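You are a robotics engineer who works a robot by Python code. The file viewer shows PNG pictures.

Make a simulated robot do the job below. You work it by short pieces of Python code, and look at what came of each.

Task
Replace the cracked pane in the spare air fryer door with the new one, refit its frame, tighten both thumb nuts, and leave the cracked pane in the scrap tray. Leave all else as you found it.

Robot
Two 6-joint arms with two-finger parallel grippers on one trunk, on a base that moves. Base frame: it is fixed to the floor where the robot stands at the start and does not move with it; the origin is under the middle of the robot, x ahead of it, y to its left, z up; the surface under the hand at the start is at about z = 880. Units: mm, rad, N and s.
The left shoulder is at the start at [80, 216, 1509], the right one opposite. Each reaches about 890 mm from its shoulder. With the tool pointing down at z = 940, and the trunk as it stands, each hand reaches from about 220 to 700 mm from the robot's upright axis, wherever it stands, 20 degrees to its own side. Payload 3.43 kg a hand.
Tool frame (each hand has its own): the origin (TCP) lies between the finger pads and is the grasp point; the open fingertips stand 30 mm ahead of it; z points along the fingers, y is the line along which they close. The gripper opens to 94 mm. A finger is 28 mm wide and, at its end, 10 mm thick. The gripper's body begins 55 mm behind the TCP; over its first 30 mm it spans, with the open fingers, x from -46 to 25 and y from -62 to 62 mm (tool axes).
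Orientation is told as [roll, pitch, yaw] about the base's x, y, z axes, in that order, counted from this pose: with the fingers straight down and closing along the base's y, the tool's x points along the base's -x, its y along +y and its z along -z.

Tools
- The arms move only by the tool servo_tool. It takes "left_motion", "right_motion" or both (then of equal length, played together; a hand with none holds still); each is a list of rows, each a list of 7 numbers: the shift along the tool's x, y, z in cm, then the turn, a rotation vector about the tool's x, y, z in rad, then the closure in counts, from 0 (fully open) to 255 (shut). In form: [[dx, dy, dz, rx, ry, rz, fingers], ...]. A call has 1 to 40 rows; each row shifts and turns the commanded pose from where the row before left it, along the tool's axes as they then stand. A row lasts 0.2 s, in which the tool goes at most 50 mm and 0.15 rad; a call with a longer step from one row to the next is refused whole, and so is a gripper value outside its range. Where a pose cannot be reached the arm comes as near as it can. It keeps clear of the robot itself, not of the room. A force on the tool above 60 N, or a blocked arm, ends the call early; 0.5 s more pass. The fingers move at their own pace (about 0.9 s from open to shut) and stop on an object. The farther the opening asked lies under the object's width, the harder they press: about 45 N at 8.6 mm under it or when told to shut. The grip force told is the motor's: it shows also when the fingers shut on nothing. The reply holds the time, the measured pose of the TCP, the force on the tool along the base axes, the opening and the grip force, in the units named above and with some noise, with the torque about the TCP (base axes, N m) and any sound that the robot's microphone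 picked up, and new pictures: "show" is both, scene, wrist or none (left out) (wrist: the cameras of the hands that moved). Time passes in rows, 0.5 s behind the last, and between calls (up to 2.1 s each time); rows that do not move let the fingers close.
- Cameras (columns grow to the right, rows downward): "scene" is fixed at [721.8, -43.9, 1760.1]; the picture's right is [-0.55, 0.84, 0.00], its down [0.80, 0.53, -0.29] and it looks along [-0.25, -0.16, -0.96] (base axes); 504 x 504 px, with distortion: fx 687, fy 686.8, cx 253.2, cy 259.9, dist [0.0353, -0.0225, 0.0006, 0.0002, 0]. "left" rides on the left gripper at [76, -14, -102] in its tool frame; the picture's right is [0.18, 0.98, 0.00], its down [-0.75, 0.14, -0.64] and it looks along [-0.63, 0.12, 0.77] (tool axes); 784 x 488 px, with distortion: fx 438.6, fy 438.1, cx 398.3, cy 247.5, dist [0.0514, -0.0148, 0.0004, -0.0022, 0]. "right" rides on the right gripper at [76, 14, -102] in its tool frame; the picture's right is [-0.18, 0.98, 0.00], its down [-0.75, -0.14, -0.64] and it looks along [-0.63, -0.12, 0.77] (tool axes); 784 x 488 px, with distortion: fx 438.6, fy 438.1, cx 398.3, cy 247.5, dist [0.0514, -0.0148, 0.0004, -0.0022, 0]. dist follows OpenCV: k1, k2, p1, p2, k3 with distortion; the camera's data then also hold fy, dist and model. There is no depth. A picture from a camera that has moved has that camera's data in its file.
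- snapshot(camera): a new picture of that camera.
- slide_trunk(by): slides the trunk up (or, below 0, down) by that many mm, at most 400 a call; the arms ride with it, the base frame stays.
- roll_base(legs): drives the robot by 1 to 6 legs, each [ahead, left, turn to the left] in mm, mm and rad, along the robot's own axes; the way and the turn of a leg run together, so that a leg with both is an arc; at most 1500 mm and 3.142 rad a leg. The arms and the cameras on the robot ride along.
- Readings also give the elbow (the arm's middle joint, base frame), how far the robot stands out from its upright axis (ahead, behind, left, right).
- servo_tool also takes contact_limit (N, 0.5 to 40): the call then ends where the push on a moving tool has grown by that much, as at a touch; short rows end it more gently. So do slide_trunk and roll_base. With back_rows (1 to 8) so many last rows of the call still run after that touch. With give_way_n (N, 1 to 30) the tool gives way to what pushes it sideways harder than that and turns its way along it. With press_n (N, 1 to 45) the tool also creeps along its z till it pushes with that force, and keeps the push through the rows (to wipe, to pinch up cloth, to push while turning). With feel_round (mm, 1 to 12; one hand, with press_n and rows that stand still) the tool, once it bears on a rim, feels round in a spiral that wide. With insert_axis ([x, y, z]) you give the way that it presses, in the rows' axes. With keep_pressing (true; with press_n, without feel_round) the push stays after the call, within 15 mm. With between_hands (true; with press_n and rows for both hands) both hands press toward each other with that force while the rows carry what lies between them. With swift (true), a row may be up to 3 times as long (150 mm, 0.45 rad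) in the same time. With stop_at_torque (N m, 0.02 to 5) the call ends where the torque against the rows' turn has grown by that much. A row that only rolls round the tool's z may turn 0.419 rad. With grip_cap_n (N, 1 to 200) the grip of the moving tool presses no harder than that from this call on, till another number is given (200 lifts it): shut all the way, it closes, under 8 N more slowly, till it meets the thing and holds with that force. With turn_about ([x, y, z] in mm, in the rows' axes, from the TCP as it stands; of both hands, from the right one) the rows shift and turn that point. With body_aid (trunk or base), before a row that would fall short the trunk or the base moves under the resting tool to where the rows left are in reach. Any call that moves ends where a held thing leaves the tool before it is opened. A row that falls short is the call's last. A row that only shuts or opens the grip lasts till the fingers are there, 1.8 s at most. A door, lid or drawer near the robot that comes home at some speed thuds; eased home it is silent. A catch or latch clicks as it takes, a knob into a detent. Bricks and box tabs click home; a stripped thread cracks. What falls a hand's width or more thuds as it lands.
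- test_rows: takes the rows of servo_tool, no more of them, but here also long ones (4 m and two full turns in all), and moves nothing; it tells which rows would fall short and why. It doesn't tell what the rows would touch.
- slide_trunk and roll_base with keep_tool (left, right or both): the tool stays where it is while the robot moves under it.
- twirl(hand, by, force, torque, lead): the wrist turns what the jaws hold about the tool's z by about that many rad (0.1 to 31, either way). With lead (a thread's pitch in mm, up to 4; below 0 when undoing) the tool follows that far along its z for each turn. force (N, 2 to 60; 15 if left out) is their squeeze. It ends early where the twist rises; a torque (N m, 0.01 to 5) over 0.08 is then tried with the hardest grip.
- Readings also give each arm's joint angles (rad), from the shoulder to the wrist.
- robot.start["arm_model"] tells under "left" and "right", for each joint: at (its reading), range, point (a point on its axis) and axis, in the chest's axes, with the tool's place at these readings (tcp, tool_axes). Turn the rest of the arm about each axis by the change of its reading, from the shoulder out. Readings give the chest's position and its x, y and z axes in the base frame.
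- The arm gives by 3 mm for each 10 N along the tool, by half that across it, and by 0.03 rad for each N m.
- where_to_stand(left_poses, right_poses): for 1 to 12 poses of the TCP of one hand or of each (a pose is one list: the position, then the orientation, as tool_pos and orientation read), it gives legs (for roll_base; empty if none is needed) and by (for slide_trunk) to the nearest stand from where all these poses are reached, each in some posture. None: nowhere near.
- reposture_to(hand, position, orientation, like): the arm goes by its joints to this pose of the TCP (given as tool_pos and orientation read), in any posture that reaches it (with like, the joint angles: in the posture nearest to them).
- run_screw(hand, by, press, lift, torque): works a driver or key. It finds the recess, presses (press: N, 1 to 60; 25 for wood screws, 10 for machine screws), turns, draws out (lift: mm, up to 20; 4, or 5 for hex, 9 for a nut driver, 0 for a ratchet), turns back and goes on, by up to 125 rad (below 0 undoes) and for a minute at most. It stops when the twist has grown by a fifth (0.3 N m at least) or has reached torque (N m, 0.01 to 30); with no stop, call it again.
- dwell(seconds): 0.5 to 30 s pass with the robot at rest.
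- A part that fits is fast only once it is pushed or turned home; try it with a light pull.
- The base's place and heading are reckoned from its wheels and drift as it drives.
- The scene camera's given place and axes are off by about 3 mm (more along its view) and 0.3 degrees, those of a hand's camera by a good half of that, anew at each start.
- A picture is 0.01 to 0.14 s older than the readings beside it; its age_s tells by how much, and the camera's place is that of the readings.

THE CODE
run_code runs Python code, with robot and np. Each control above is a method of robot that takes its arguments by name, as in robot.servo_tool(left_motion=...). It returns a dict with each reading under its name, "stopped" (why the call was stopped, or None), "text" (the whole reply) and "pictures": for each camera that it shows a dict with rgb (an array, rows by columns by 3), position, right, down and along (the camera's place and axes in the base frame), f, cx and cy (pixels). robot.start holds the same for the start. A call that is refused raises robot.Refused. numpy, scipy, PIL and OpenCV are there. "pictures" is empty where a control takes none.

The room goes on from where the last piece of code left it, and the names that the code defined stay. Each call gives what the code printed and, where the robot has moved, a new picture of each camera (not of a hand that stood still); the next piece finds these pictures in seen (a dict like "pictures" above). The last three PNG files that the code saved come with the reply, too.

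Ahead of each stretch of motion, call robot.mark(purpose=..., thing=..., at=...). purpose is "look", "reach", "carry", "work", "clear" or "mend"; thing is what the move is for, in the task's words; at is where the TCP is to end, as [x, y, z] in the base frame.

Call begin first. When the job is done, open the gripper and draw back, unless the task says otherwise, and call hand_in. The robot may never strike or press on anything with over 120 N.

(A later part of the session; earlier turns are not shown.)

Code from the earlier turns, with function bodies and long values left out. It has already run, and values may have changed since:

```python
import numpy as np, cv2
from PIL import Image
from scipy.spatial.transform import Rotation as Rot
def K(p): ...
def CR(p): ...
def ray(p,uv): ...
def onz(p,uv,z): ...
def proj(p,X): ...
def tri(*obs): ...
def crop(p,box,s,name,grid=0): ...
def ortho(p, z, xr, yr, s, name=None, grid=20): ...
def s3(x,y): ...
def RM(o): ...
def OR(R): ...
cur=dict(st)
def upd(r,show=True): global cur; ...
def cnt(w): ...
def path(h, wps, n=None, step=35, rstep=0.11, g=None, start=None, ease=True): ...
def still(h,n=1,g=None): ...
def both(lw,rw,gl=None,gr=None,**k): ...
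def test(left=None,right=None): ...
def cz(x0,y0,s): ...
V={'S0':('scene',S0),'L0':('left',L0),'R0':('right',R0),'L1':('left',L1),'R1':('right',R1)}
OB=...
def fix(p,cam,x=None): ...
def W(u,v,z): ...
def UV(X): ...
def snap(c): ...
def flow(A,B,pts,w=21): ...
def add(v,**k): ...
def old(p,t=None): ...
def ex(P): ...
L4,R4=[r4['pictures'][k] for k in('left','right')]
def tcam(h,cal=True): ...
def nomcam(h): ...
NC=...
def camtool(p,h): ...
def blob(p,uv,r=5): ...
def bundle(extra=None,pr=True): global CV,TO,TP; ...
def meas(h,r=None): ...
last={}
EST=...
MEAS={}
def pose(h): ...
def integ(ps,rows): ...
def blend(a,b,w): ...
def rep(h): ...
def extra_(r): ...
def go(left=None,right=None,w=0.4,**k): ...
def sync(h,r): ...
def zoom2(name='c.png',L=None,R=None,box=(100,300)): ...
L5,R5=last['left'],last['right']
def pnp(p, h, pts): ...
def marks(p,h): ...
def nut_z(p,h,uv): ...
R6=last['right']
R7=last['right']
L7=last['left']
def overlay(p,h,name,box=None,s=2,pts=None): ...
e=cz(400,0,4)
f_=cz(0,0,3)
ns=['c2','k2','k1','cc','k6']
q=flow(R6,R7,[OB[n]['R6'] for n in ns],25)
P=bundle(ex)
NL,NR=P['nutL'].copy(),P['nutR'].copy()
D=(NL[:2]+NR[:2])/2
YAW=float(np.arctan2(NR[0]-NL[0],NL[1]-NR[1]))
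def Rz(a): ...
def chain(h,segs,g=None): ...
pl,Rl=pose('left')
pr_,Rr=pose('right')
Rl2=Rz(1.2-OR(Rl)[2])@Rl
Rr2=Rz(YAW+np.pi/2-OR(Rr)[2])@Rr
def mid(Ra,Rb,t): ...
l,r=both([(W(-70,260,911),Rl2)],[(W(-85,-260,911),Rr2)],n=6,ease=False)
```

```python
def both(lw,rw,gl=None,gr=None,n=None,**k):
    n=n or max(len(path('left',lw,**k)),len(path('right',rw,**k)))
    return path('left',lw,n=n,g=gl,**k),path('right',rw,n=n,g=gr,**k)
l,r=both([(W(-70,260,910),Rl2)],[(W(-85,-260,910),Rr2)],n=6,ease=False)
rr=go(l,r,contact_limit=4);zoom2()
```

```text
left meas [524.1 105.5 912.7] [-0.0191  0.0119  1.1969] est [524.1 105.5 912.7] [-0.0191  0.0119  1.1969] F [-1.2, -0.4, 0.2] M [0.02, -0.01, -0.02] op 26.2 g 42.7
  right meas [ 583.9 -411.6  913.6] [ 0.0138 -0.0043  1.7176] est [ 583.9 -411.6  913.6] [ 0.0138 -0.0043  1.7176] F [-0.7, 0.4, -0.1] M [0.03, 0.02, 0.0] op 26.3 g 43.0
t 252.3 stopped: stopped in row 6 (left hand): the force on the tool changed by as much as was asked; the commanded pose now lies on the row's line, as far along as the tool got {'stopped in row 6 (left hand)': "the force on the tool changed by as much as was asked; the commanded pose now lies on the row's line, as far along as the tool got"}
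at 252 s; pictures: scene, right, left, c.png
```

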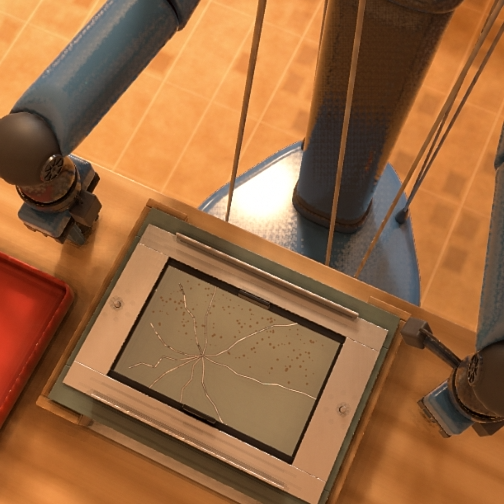

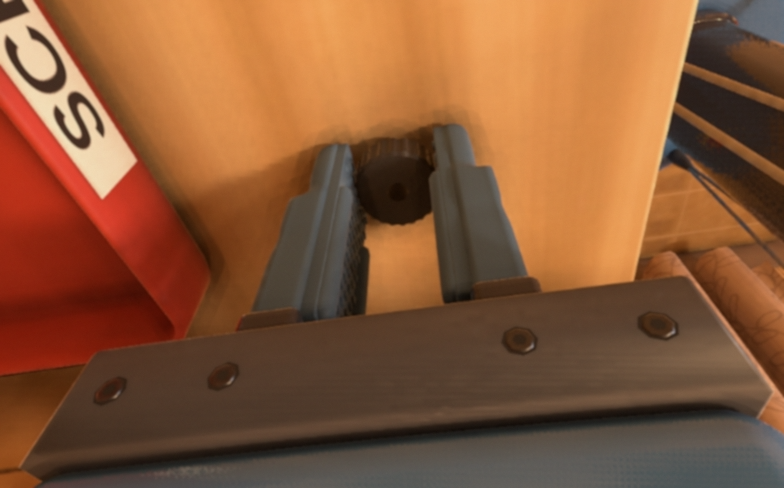

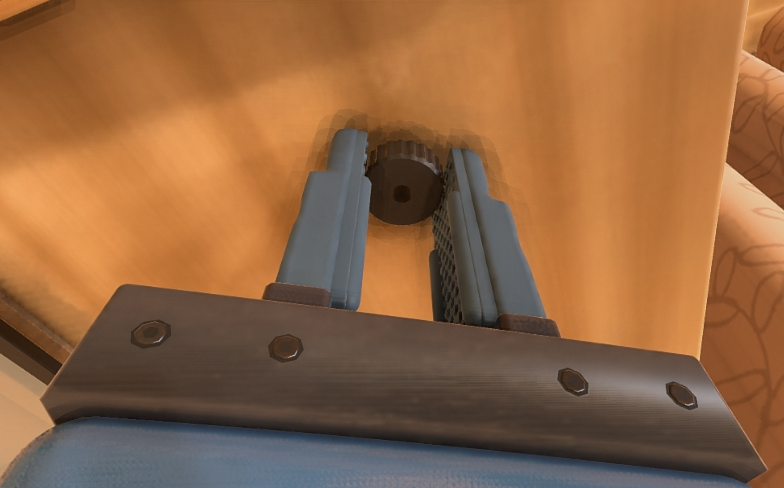

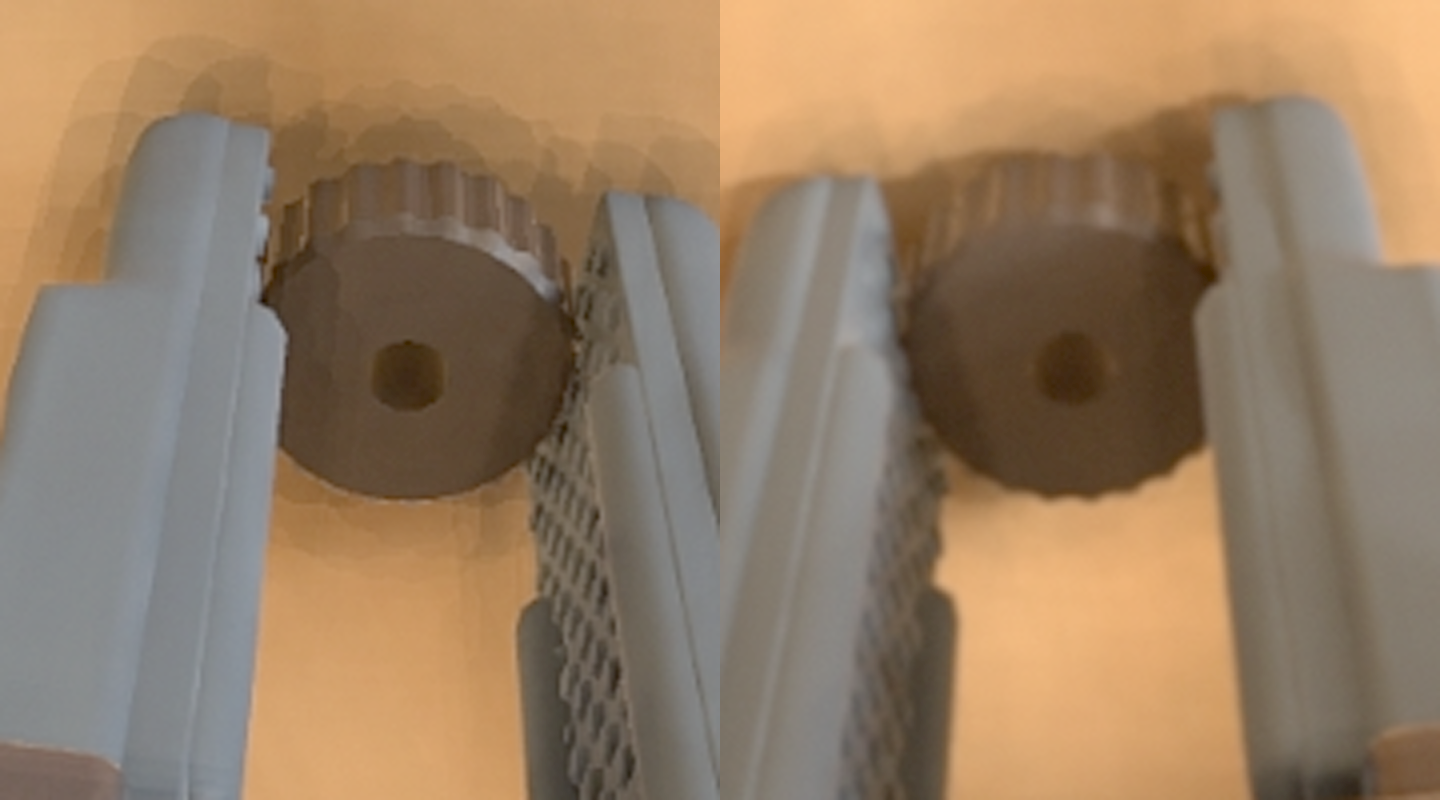

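```python
putL,putR=MEAS['left'],MEAS['right'];LP,RP=last['left'],last['right']
def scene(n=4):
    ps=[snap('scene') for i in range(n)];p=dict(ps[0]);p['rgb']=np.mean([q['rgb'] for q in ps],0).round().astype('u1');return old(fix(p,'scene'))
def top(p,z,ur,vr,s,name=None,grid=20,gamma=1):
    us=np.arange(ur[1],ur[0],-1/s);vs=np.arange(vr[1],vr[0],-1/s);U,Vv=np.meshgrid(us,vs,indexing='ij')
    X=np.stack([D[0]+U*np.cos(YAW)-Vv*np.sin(YAW),D[1]+U*np.sin(YAW)+Vv*np.cos(YAW),np.full(U.shape,float(z))],-1).reshape(-1,3)
    c=(X-p['position'])@CR(p);a=c[:,0]/c[:,2];b=c[:,1]/c[:,2];r2=a*a+b*b
    k1,k2,p1,p2,k3=p['dist'];f=1+k1*r2+k2*r2*r2
    u=(a*f+2*p1*a*b+p2*(r2+2*a*a))*p['f']+p['cx'];v=(b*f+p1*(r2+2*b*b)+2*p2*a*b)*p['fy']+p['cy'];u[(c[:,2]<=0)|(r2>2)]=-10
    o=cv2.remap(p['rgb'],u.reshape(U.shape).astype('f4'),v.reshape(U.shape).astype('f4'),cv2.INTER_CUBIC)
    if gamma!=1:o=(255*(o/255.)**gamma).astype('u1')
    if grid:
        for x in range((int(ur[0])//grid+1)*grid,int(ur[1]),grid):
            r=int(round((ur[1]-x)*s));cv2.line(o,(0,r),(10,r),(0,255,255),1);cv2.putText(o,str(x),(12,r+4),0,.4,(0,255,255),1)
        for y in range((int(vr[0])//grid+1)*grid,int(vr[1]),grid):
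            r=int(round((vr[1]-y)*s));cv2.line(o,(r,0),(r,10),(0,255,255),1);cv2.putText(o,str(y),(r-14,22),0,.4,(0,255,255),1)
    if name: Image.fromarray(o).save(name)
    return o
SA=scene()
top(SA,952.2,(-150,150),(-200,200),4,'a.png')
print('rib near top',UV(onz(SA,s3(530,700),968)),UV(onz(SA,s3(1075,944),968)),'far',UV(onz(SA,s3(273,1185),968)),UV(onz(SA,s3(853,1463),968)))
A=np.hstack([top(SA,952.2,(-15,15),(130,166),20,grid=5),top(SA,952.2,(-15,15),(-166,-130),20,grid=5)]);Image.fromarray(A).save('b.png')
print('rib from L7',UV(onz(CV['L7'],e(668,1350),968)),UV(onz(CV['L7'],e(1530,1103),968)),'base',UV(onz(CV['L7'],e(627,1243),952.2)),UV(onz(CV['L7'],e(1530,962),952.2)))
```

```text
rib near top [-106.9 -119.5  968. ] [-106.9  120.4  968. ] far [ 107.7 -119.3  968. ] [105.9 120.4 968. ]
rib from L7 [-107.6  119.4  968. ] [-107.5   36.5  968. ] base [-106.9  119.6  952.2] [-106.6   27.6  952.2]
at 252 s; pictures: a.png, b.png
```

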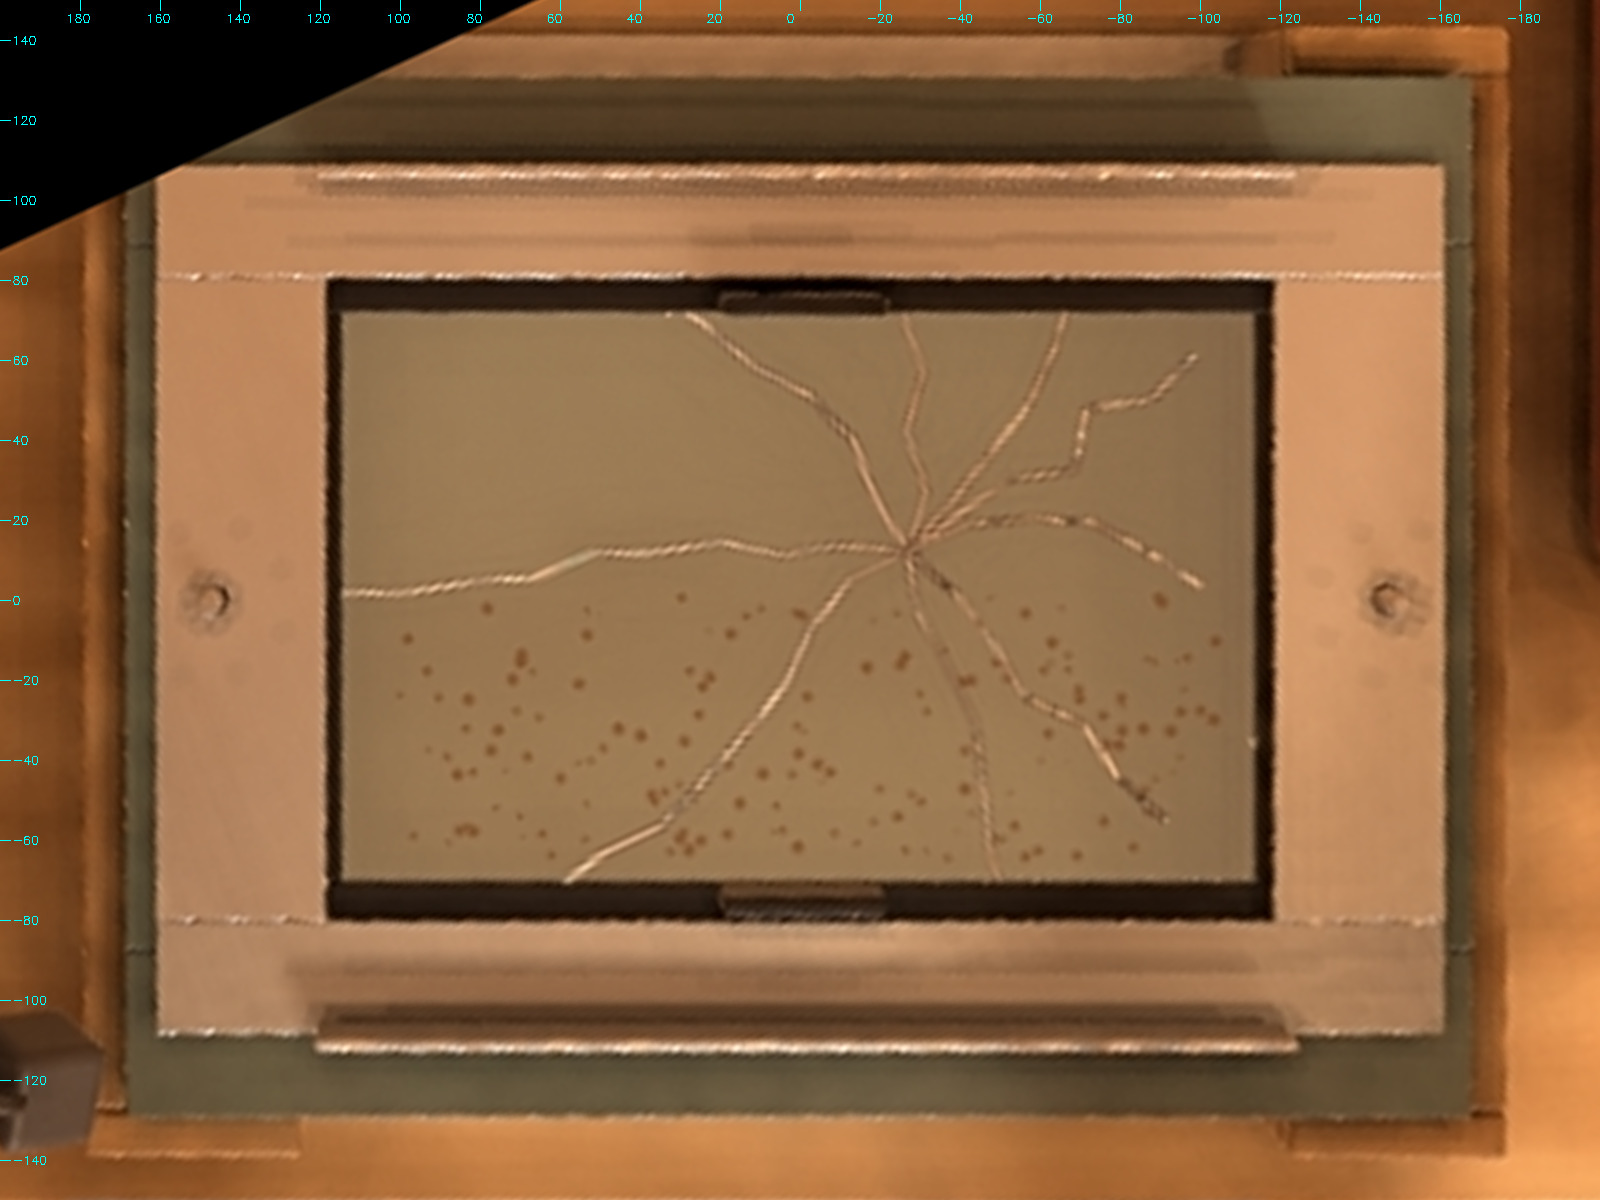

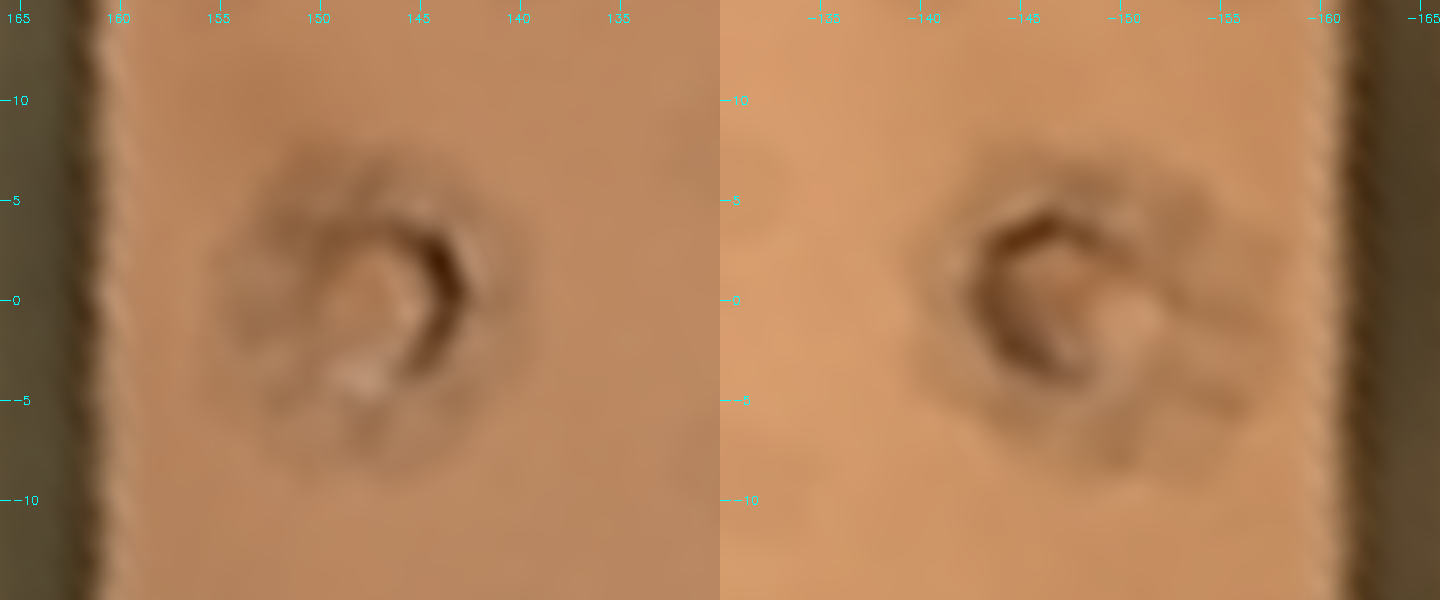

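```python
robot.mark(purpose="clear",thing="thumb nuts",at=[float(x) for x in W(-85,-260,945)])
pl,Rl=pose('left');pr_,Rr=pose('right')
l=still('left',2,cnt(44))+path('left',[(pl+[0,0,30],Rl)],n=2,g=cnt(44),ease=False)
r=still('right',2,cnt(44))+path('right',[(pr_+[0,0,30],Rr)],n=2,g=cnt(44),ease=False)
go(l,r,show='both');zoom2(box=(60,260))
RF=RM((0,0,YAW+np.pi/2));RN=RM((0,0,YAW))
r=chain('right',[dict(wps=[(W(-92,-235,1000),RF),(W(-104,-130,1018),RF),(W(-107.5,-10,1014),RF),(W(-107.5,0,998),RF)],n=13),dict(wps=[(W(-107.5,0,984.3),RF)],n=2,ease=False)],g=cnt(22))
l=path('left',[(W(-30,265,1000),(0,0,0.75)),(W(70,265,1020),RN)],n=len(r),g=cnt(26))
print(np.abs(np.array(l)[:,:6]).max(0),np.abs(np.array(r)[:,:6]).max(0))
robot.mark(purpose="reach",thing="frame (by its near rib)",at=[float(x) for x in W(-107.5,0,984.3)])
go(l,r)
```

```text
left meas [523.5 103.6 942.2] [-0.0205  0.0109  1.1966] est [523.9 104.7 942.5] [-0.0197  0.0115  1.1968] F [0.1, -1.3, -0.8] M [-0.01, -0.03, -0.02] op 44.2 g 0.2
  right meas [ 582.  -412.2  944.5] [ 0.0142 -0.0047  1.7169] est [ 583.2 -411.9  944. ] [ 0.0139 -0.0044  1.7173] F [0.3, 0.6, 0.5] M [-0.02, 0.03, 0.02] op 44.2 g 0.1
t 254.0 stopped: None {}
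[1.48292159 0.48591235 1.2293592  0.00368854 0.00116199 0.0753437 ] [2.85419637 0.32867165 2.66381997 0.00576821 0.00182703 0.00158941]
  left meas [ 661.3  129.2 1021.1] [ 0.0037 -0.0026  0.1459] est [ 661.5  129.9 1020.4] [ 0.0015 -0.001   0.144 ] F [-0.2, -0.6, -0.1] M [-0.01, -0.02, -0.01] op 26.0 g 0.1
  right meas [ 523.5 -156.4  984.8] [-0.0024 -0.0068  1.7082] est [ 523.6 -156.9  984.5] [-0.001  -0.0027  1.7114] F [-0.2, -0.5, 0.0] M [-0.02, -0.01, -0.02] op 22.1 g 0.0
t 257.4 stopped: None {}
at 257 s; pictures: scene, right, left, c.png
```

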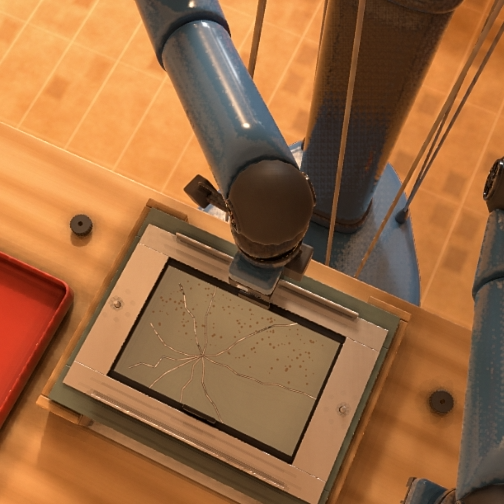

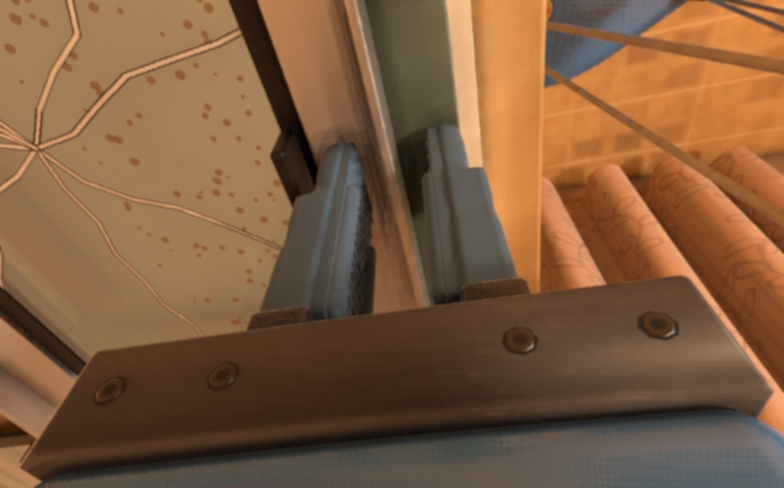

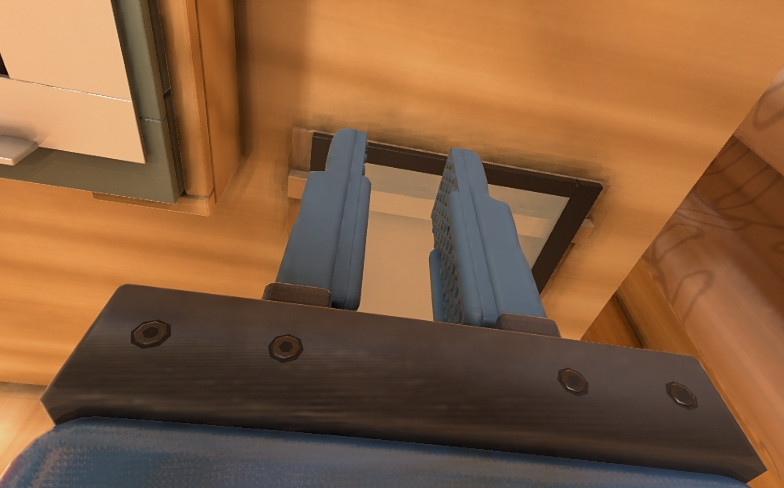

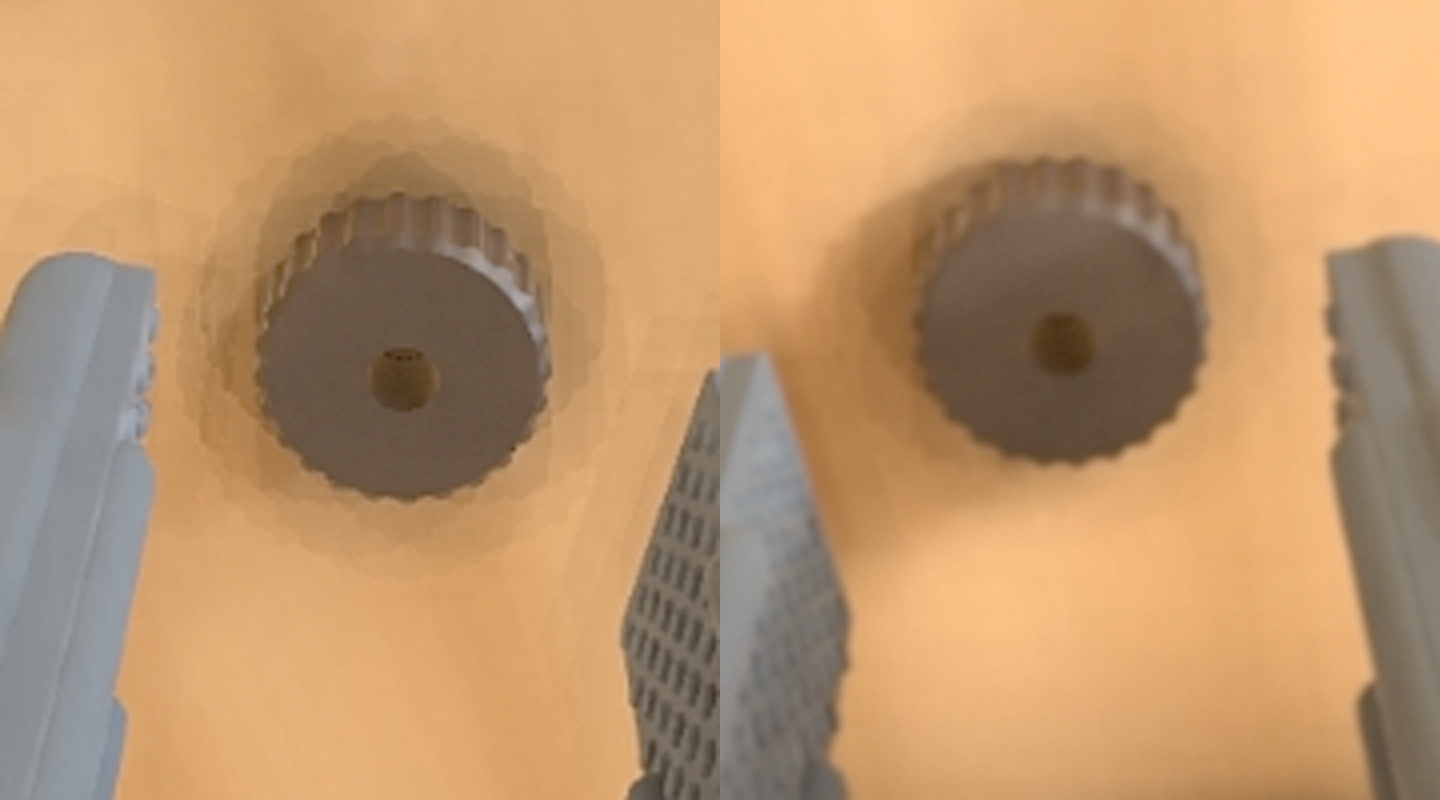

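```python
R8,L8=last['right'],last['left']
crop(R8,(250,0,530,330),4,'a.png',20)
TR=fix(NC['right'],'right');TL=fix(NC['left'],'left')
for uv in[(354,0),(381,120),(405,230),(422,300)]: print(onz(TR,uv,984.6-968).round(1))
for y in(5,60,120,200):
    print(y,[(x,int(R8['rgb'][y,x].sum())) for x in range(int(340+y*.21),int(378+y*.21),2)])
    print(proj(TR,[(x,0,16.6) for x in(60,40,20,0)]).round(1).tolist()) if y==5 else None
```

```text
[55.3 -0.  16.6]
[25.2 -0.  16.6]
[-14.8  -0.2  16.6]
[-50.1   0.3  16.6]
5 [(341, 234), (343, 234), (345, 340), (347, 411), (349, 395), (351, 375), (353, 387), (355, 460), (357, 384), (359, 297), (361, 294), (363, 286), (365, 239), (367, 166), (369, 162), (371, 166), (373, 166), (375, 174), (377, 181)]
[[349.0, -23.3], [369.0, 66.2], [384.8, 136.7], [397.5, 194.0]]
60 [(352, 215), (354, 177), (356, 177), (358, 285), (360, 368), (362, 371), (364, 366), (366, 414), (368, 502), (370, 390), (372, 324), (374, 323), (376, 308), (378, 218), (380, 191), (382, 200), (384, 201), (386, 204), (388, 214)]
120 [(365, 197), (367, 197), (369, 168), (371, 189), (373, 279), (375, 328), (377, 347), (379, 358), (381, 465), (383, 434), (385, 340), (387, 323), (389, 296), (391, 204), (393, 182), (395, 186), (397, 184), (399, 187), (401, 191)]
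200 [(382, 149), (384, 132), (386, 157), (388, 170), (390, 205), (392, 241), (394, 261), (396, 269), (398, 270), (400, 257), (402, 214), (404, 197), (406, 187), (408, 99), (410, 50), (412, 64), (414, 68), (416, 67), (418, 76)]
at 257 s; pictures: a.png
```

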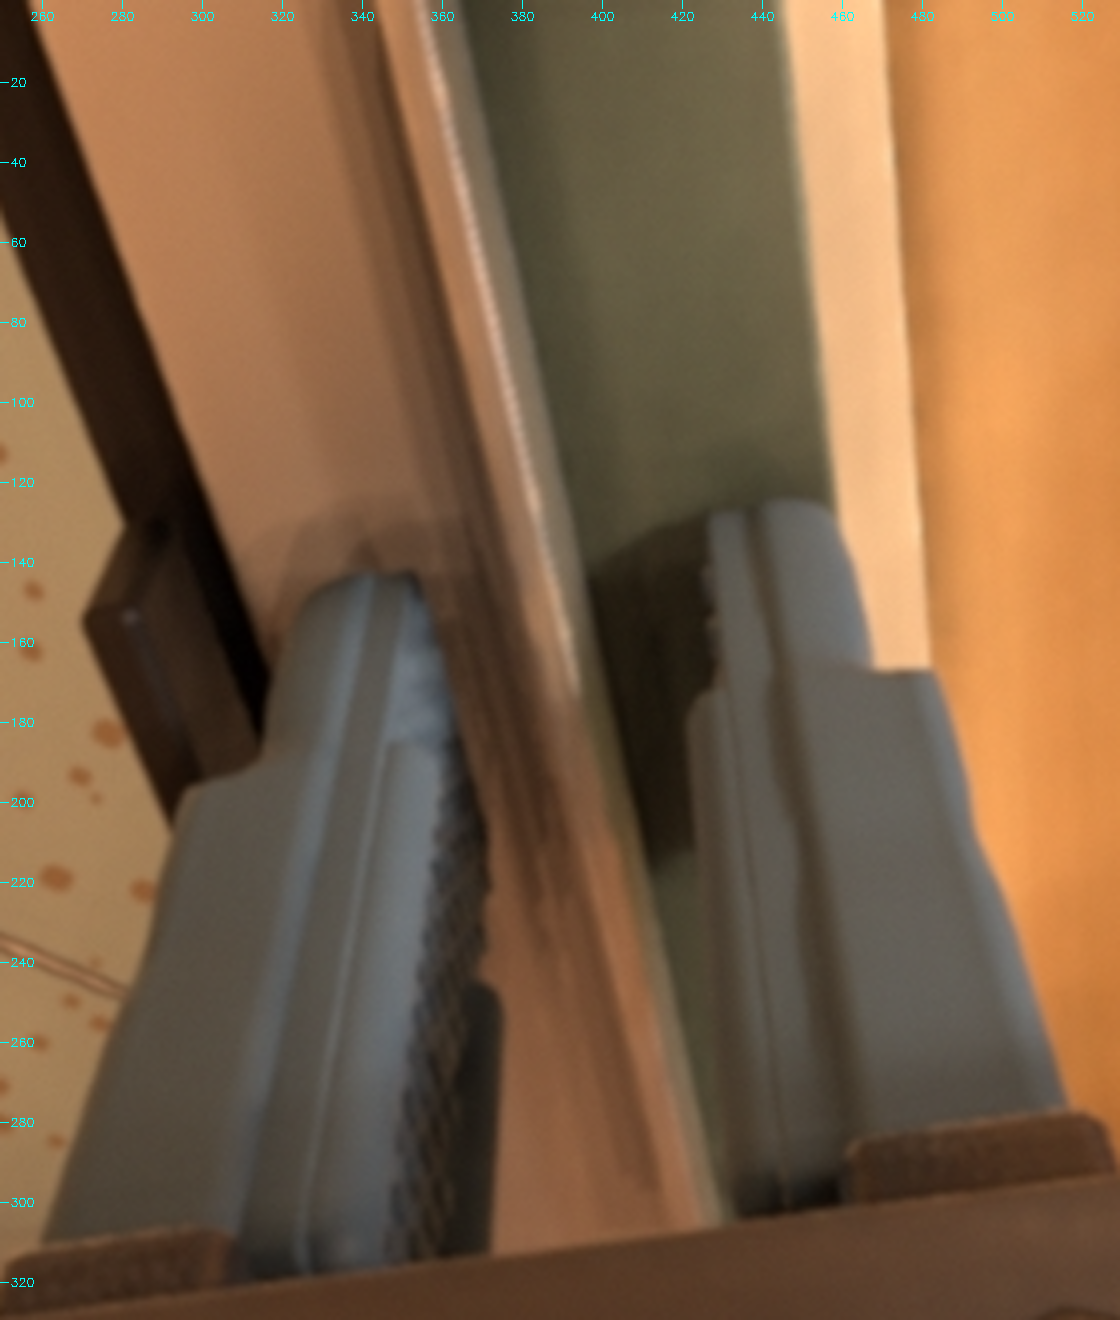

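```python
r=path('right',[(W(-106.4,0,984.2),RF)],n=1,g=255)+still('right',3,255)
g1=go(None,r);Rg=last['right'];gripF=MEAS['right'];gripFest=EST['right'];Sg=scene()
print(cur.get('right_mean force'))
robot.mark(purpose="carry",thing="frame",at=[float(x) for x in W(172,0,914)])
p,R=pose('right')
r=path('right',[(p+[0,0,8],R)],n=4,ease=False)+still('right',2)
g2=go(None,r);Rg2=last['right'];Sg2=scene()
A=np.vstack([top(S,952.2,(-130,130),(-180,180),3) for S in(Sg,Sg2)]);Image.fromarray(A).save('a.png')
```

```text
right meas [ 524.5 -157.1  983.5] [-0.0017 -0.0059  1.7098] est [ 524.6 -157.1  983.9] [-0.0007 -0.0024  1.712 ] F [0.1, 0.2, -0.3] M [0.03, 0.05, 0.1] op 2.2 g 44.8
t 258.2 stopped: None {'left_mean force': [0.0, -0.1, 0.02], 'right_mean force': [-0.19, -0.15, -0.3]}
[-0.19, -0.15, -0.3]
  right meas [ 524.4 -156.8  990.9] [0.0062 0.0043 1.7105] est [ 524.5 -157.   991.5] [0.0021 0.0003 1.7114] F [0.6, 0.0, -3.5] M [-0.06, 0.31, -0.03] op 2.2 g 45.2
t 259.5 stopped: None {'left_mean force': [0.42, 0.22, -0.12], 'right_mean force': [0.23, 0.02, -2.61]}
at 260 s; pictures: scene, right, a.png
```

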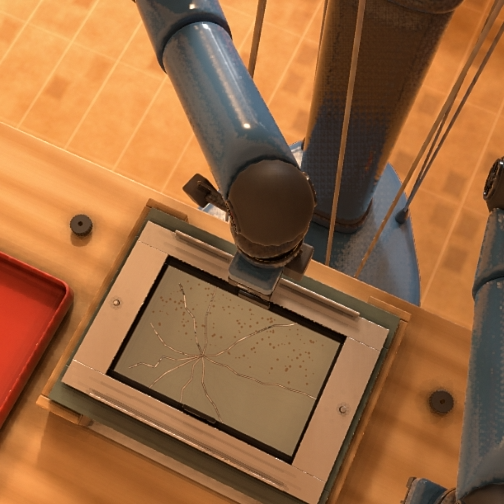

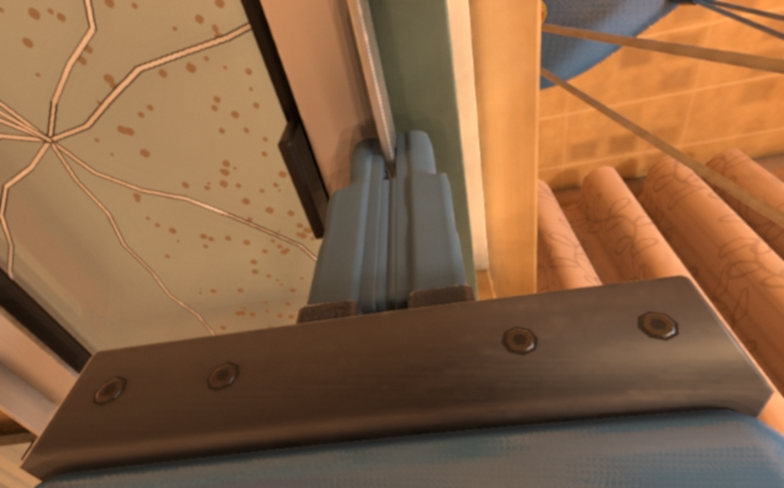

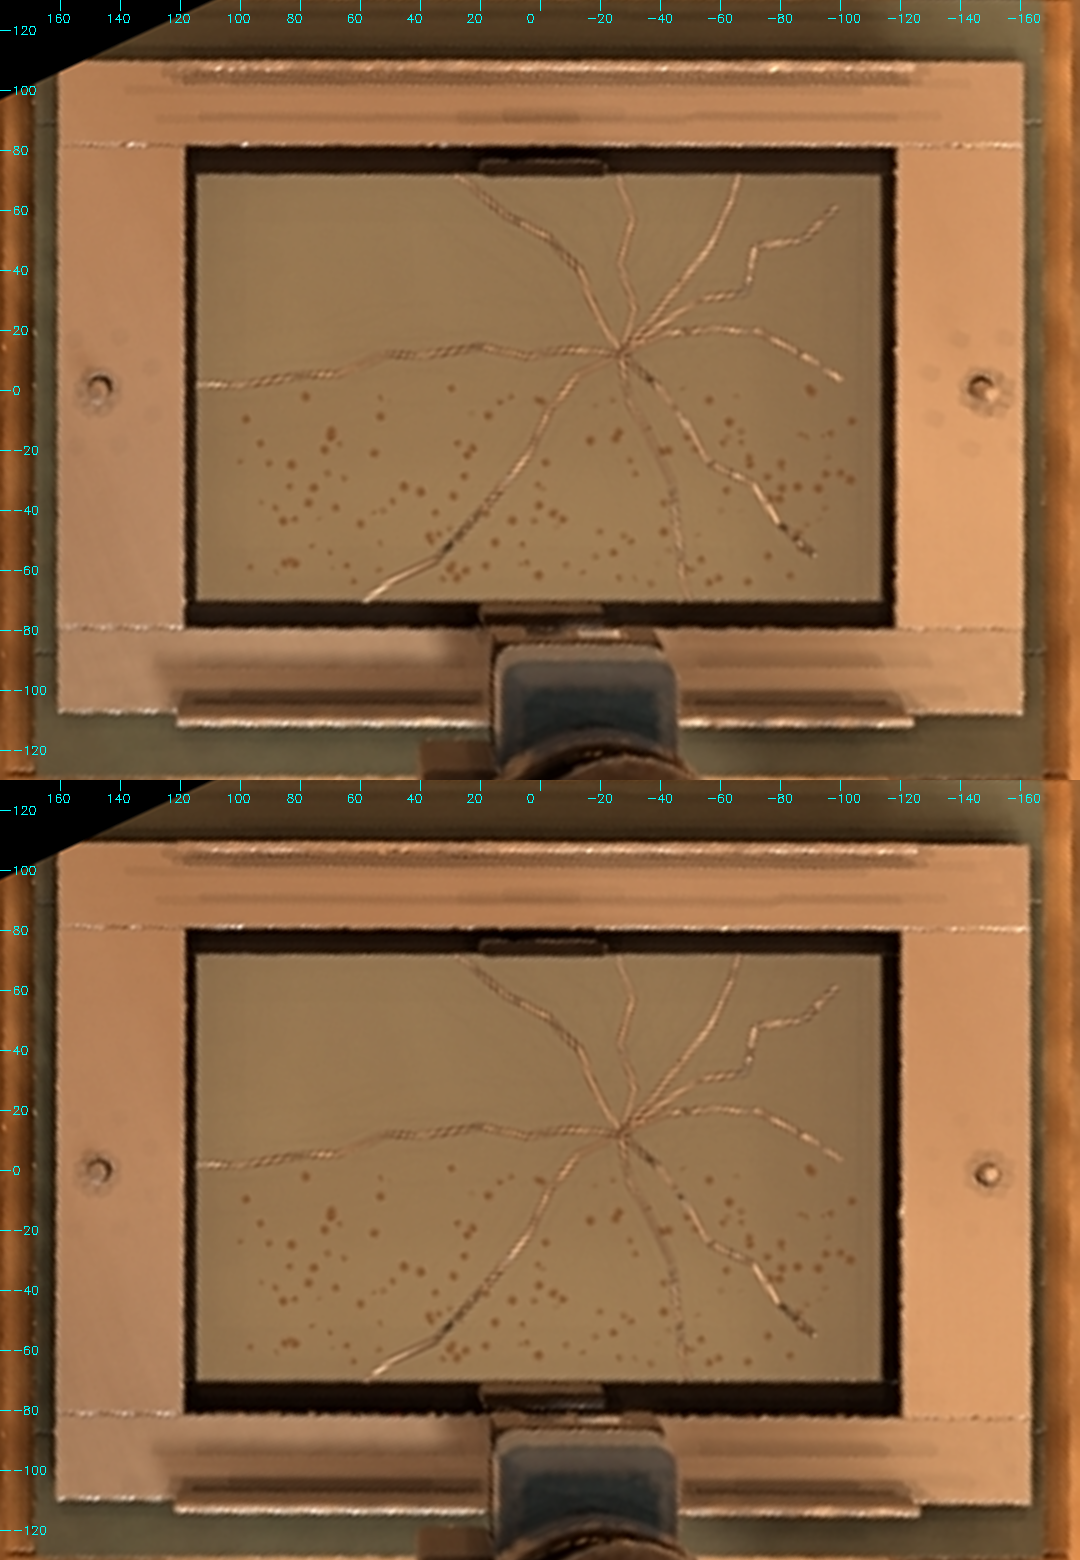

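```python
L9=snap('left')
A=np.hstack([cv2.resize(p['rgb'][40:230,0:230],None,fx=3.4,fy=3.4,interpolation=cv2.INTER_CUBIC) for p in(L8,L9)]);Image.fromarray(A).save('a.png')
A=np.hstack([cv2.resize(p['rgb'][200:400,0:200],None,fx=3.8,fy=3.8,interpolation=cv2.INTER_CUBIC) for p in(Rg,Rg2)]);Image.fromarray(A).save('b.png')
c0=(145.5,163.5);c1=flow(L8,L9,[c0],15)[0];print(c0,c1)
print(UV(onz(fix(L8,'left'),c0,952.2)))
for z in(954,956,958,960): print(z,UV(onz(fix(L8,'left'),c1,z)))
print(L8['position'],L9['position'])
```

```text
(145.5, 163.5) [141.80104 166.84679]
[107.9 158.6 952.2]
954 [108.7 157.7 954. ]
956 [107.3 158.8 956. ]
958 [105.9 159.9 958. ]
960 [104.6 160.9 960. ]
[ 587.1  103.7 1123.4] [ 586.9  103.5 1123.4]
at 260 s; pictures: a.png, b.png
```

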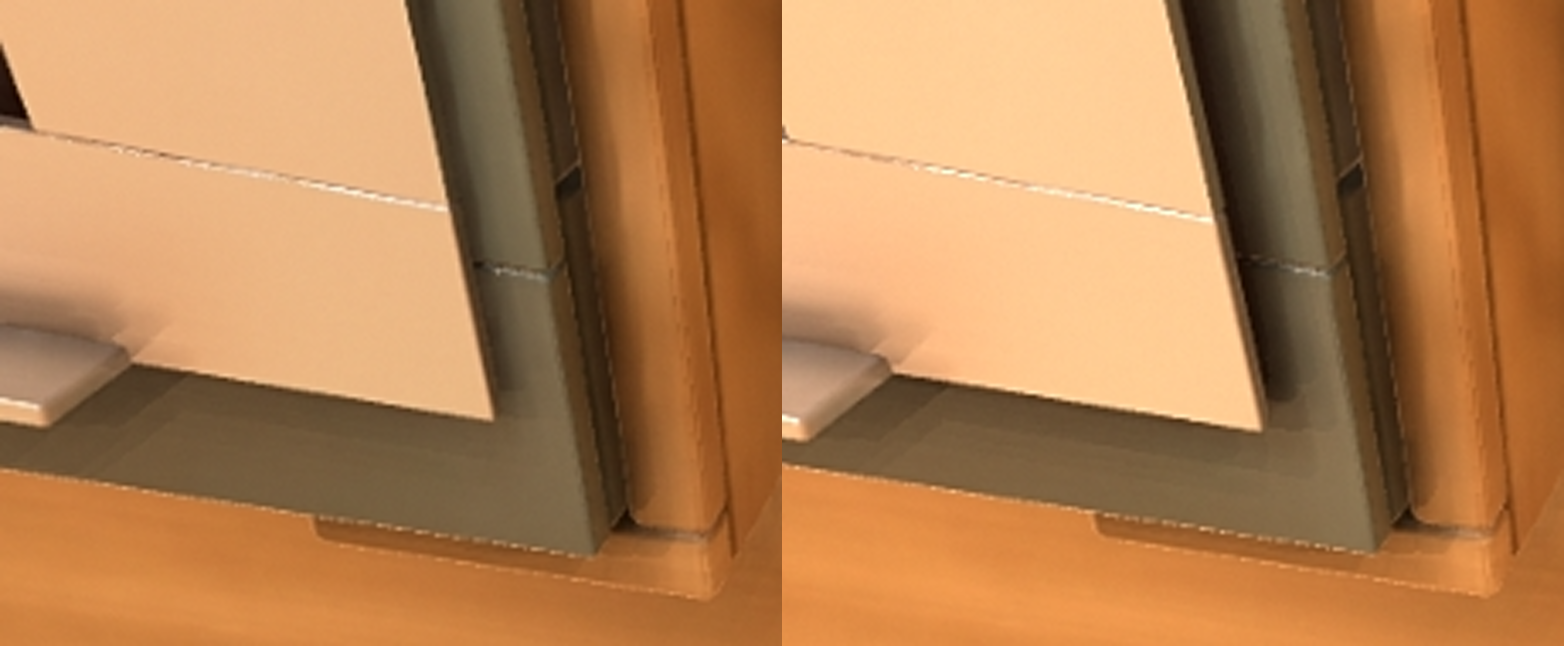

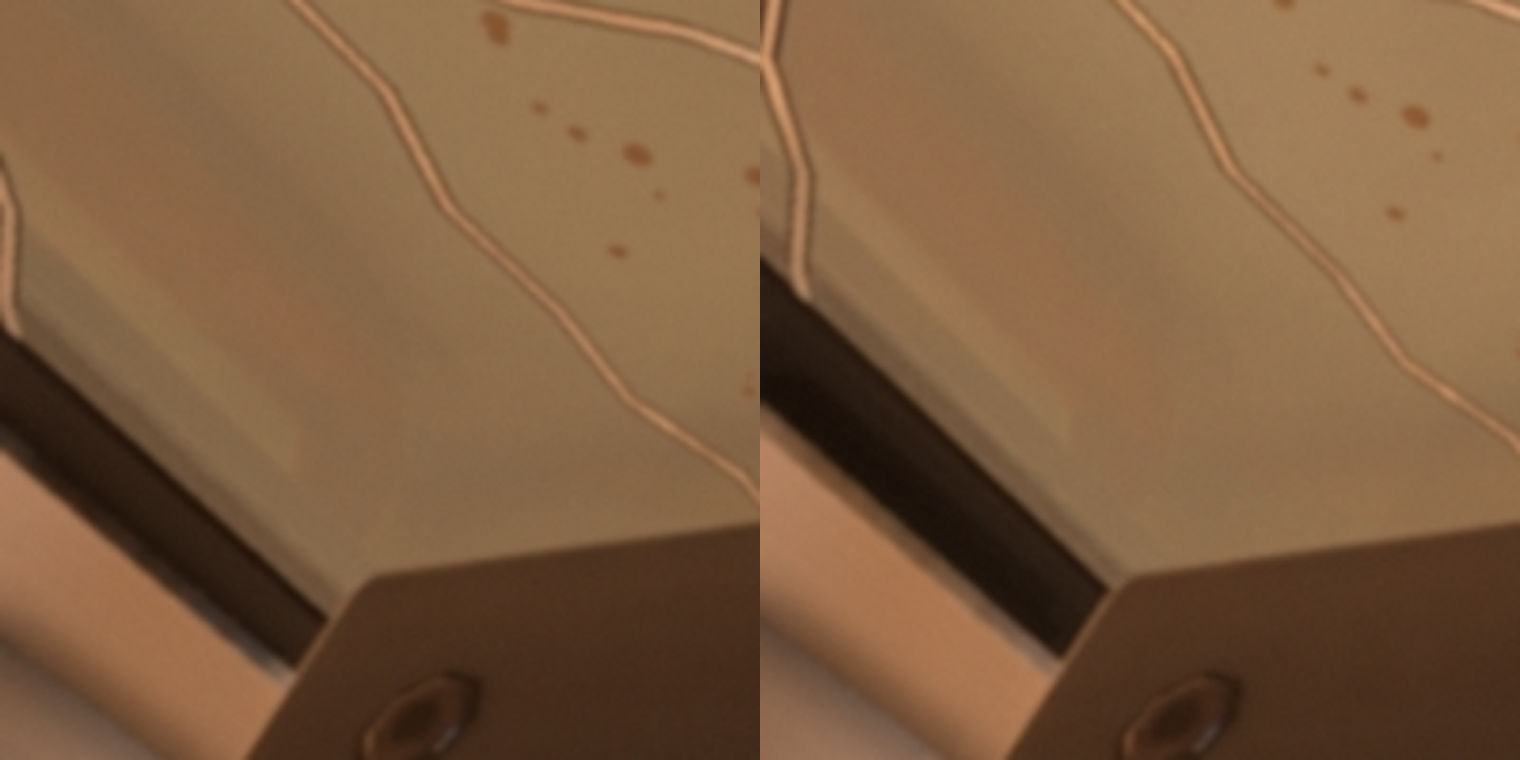

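```python
ev=np.array([-np.sin(YAW),np.cos(YAW),0]);eu=np.array([np.cos(YAW),np.sin(YAW),0])
def tilt(axis,a,R): return Rot.from_rotvec(axis*a).as_matrix()@R
EST['right']=(gripFest[0]+[0,0,8],gripFest[1])
RFc=tilt(ev,-0.017,RF)
p,R=pose('right')
r=chain('right',[dict(wps=[(p+[0,0,12],RFc)],n=3,ease=False),dict(wps=[(W(-100,0,1019),RFc),(W(-50,-2,1025),RFc),(W(120,-12,1022),RFc),(W(170,-15,1005),RFc),(W(180,-15,965),RFc),(W(180,-15,923),RFc)],n=19)])
pts=[];ps=pose('right')
for x in r: ps=integ(ps,[x]);pts.append(UV(ps[0]))
print(np.array(pts));test(None,r)
```

```text
[[-106.5   -0.   995.9]
 [-106.5   -0.   999.9]
 [-106.5   -0.  1003.9]
 [-102.9    0.  1015.4]
 [ -88.9   -0.3 1022. ]
 [ -66.3   -1.2 1024.5]
 [ -44.3   -2.3 1025. ]
 [ -23.5   -3.4 1024.9]
 [  -2.6   -4.5 1024.8]
 [  18.3   -5.8 1024.6]
 [  39.2   -7.  1024.3]
 [  60.    -8.3 1023.9]
 [  80.7   -9.6 1023.4]
 [ 101.1  -10.9 1022.7]
 [ 121.3  -12.1 1021.9]
 [ 144.1  -13.5 1017.9]
 [ 164.3  -14.8 1009.8]
 [ 173.9  -15.   997.5]
 [ 179.2  -15.   975.5]
 [ 180.   -15.   954.2]
 [ 180.   -15.   933.5]
 [ 180.   -15.   923. ]]
every row is in reach
at 260 s; pictures: scene
```

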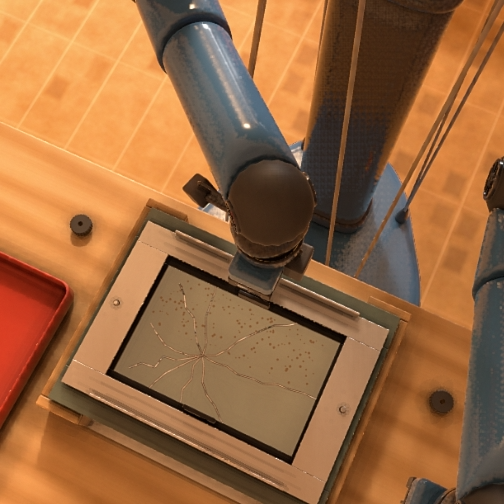

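```python
g3=go(None,r);Rc=last['right'];Lc=snap('left')
print('clear of anything:',cur['right_contact_force'])
if not g3['stopped']:
    g4=go(None,path('right',[(W(180,-15,909),RFc)],n=7,ease=False),contact_limit=3)
SB=scene();top(SB,948,(-150,200),(-200,200),3.6,'a.png',gamma=.8)
```

```text
right meas [ 810.2 -132.3  923.6] [-0.0215  0.0044  1.7126] est [ 810.3 -131.6  923.2] [-0.0188  0.0018  1.7131] F [0.3, 0.0, -2.5] M [-0.08, 0.27, -0.02] op 2.2 g 44.6
t 264.3 stopped: None {}
clear of anything: [0.3, 0.0, -2.5]
  right meas [ 809.4 -130.7  913.7] [-0.0218 -0.0051  1.7149] est [ 809.4 -130.7  913.7] [-0.0218 -0.0051  1.7149] F [-0.7, 0.3, -1.2] M [0.05, 0.33, 0.06] op 2.2 g 44.9
t 266.2 stopped: stopped in row 7 (right hand): the force on the tool changed by as much as was asked; the commanded pose now lies on the row's line, as far along as the tool got {'stopped in row 7 (right hand)': "the force on the tool changed by as much as was asked; the commanded pose now lies on the row's line, as far along as the tool got"}
at 266 s; pictures: scene, right, a.png
```

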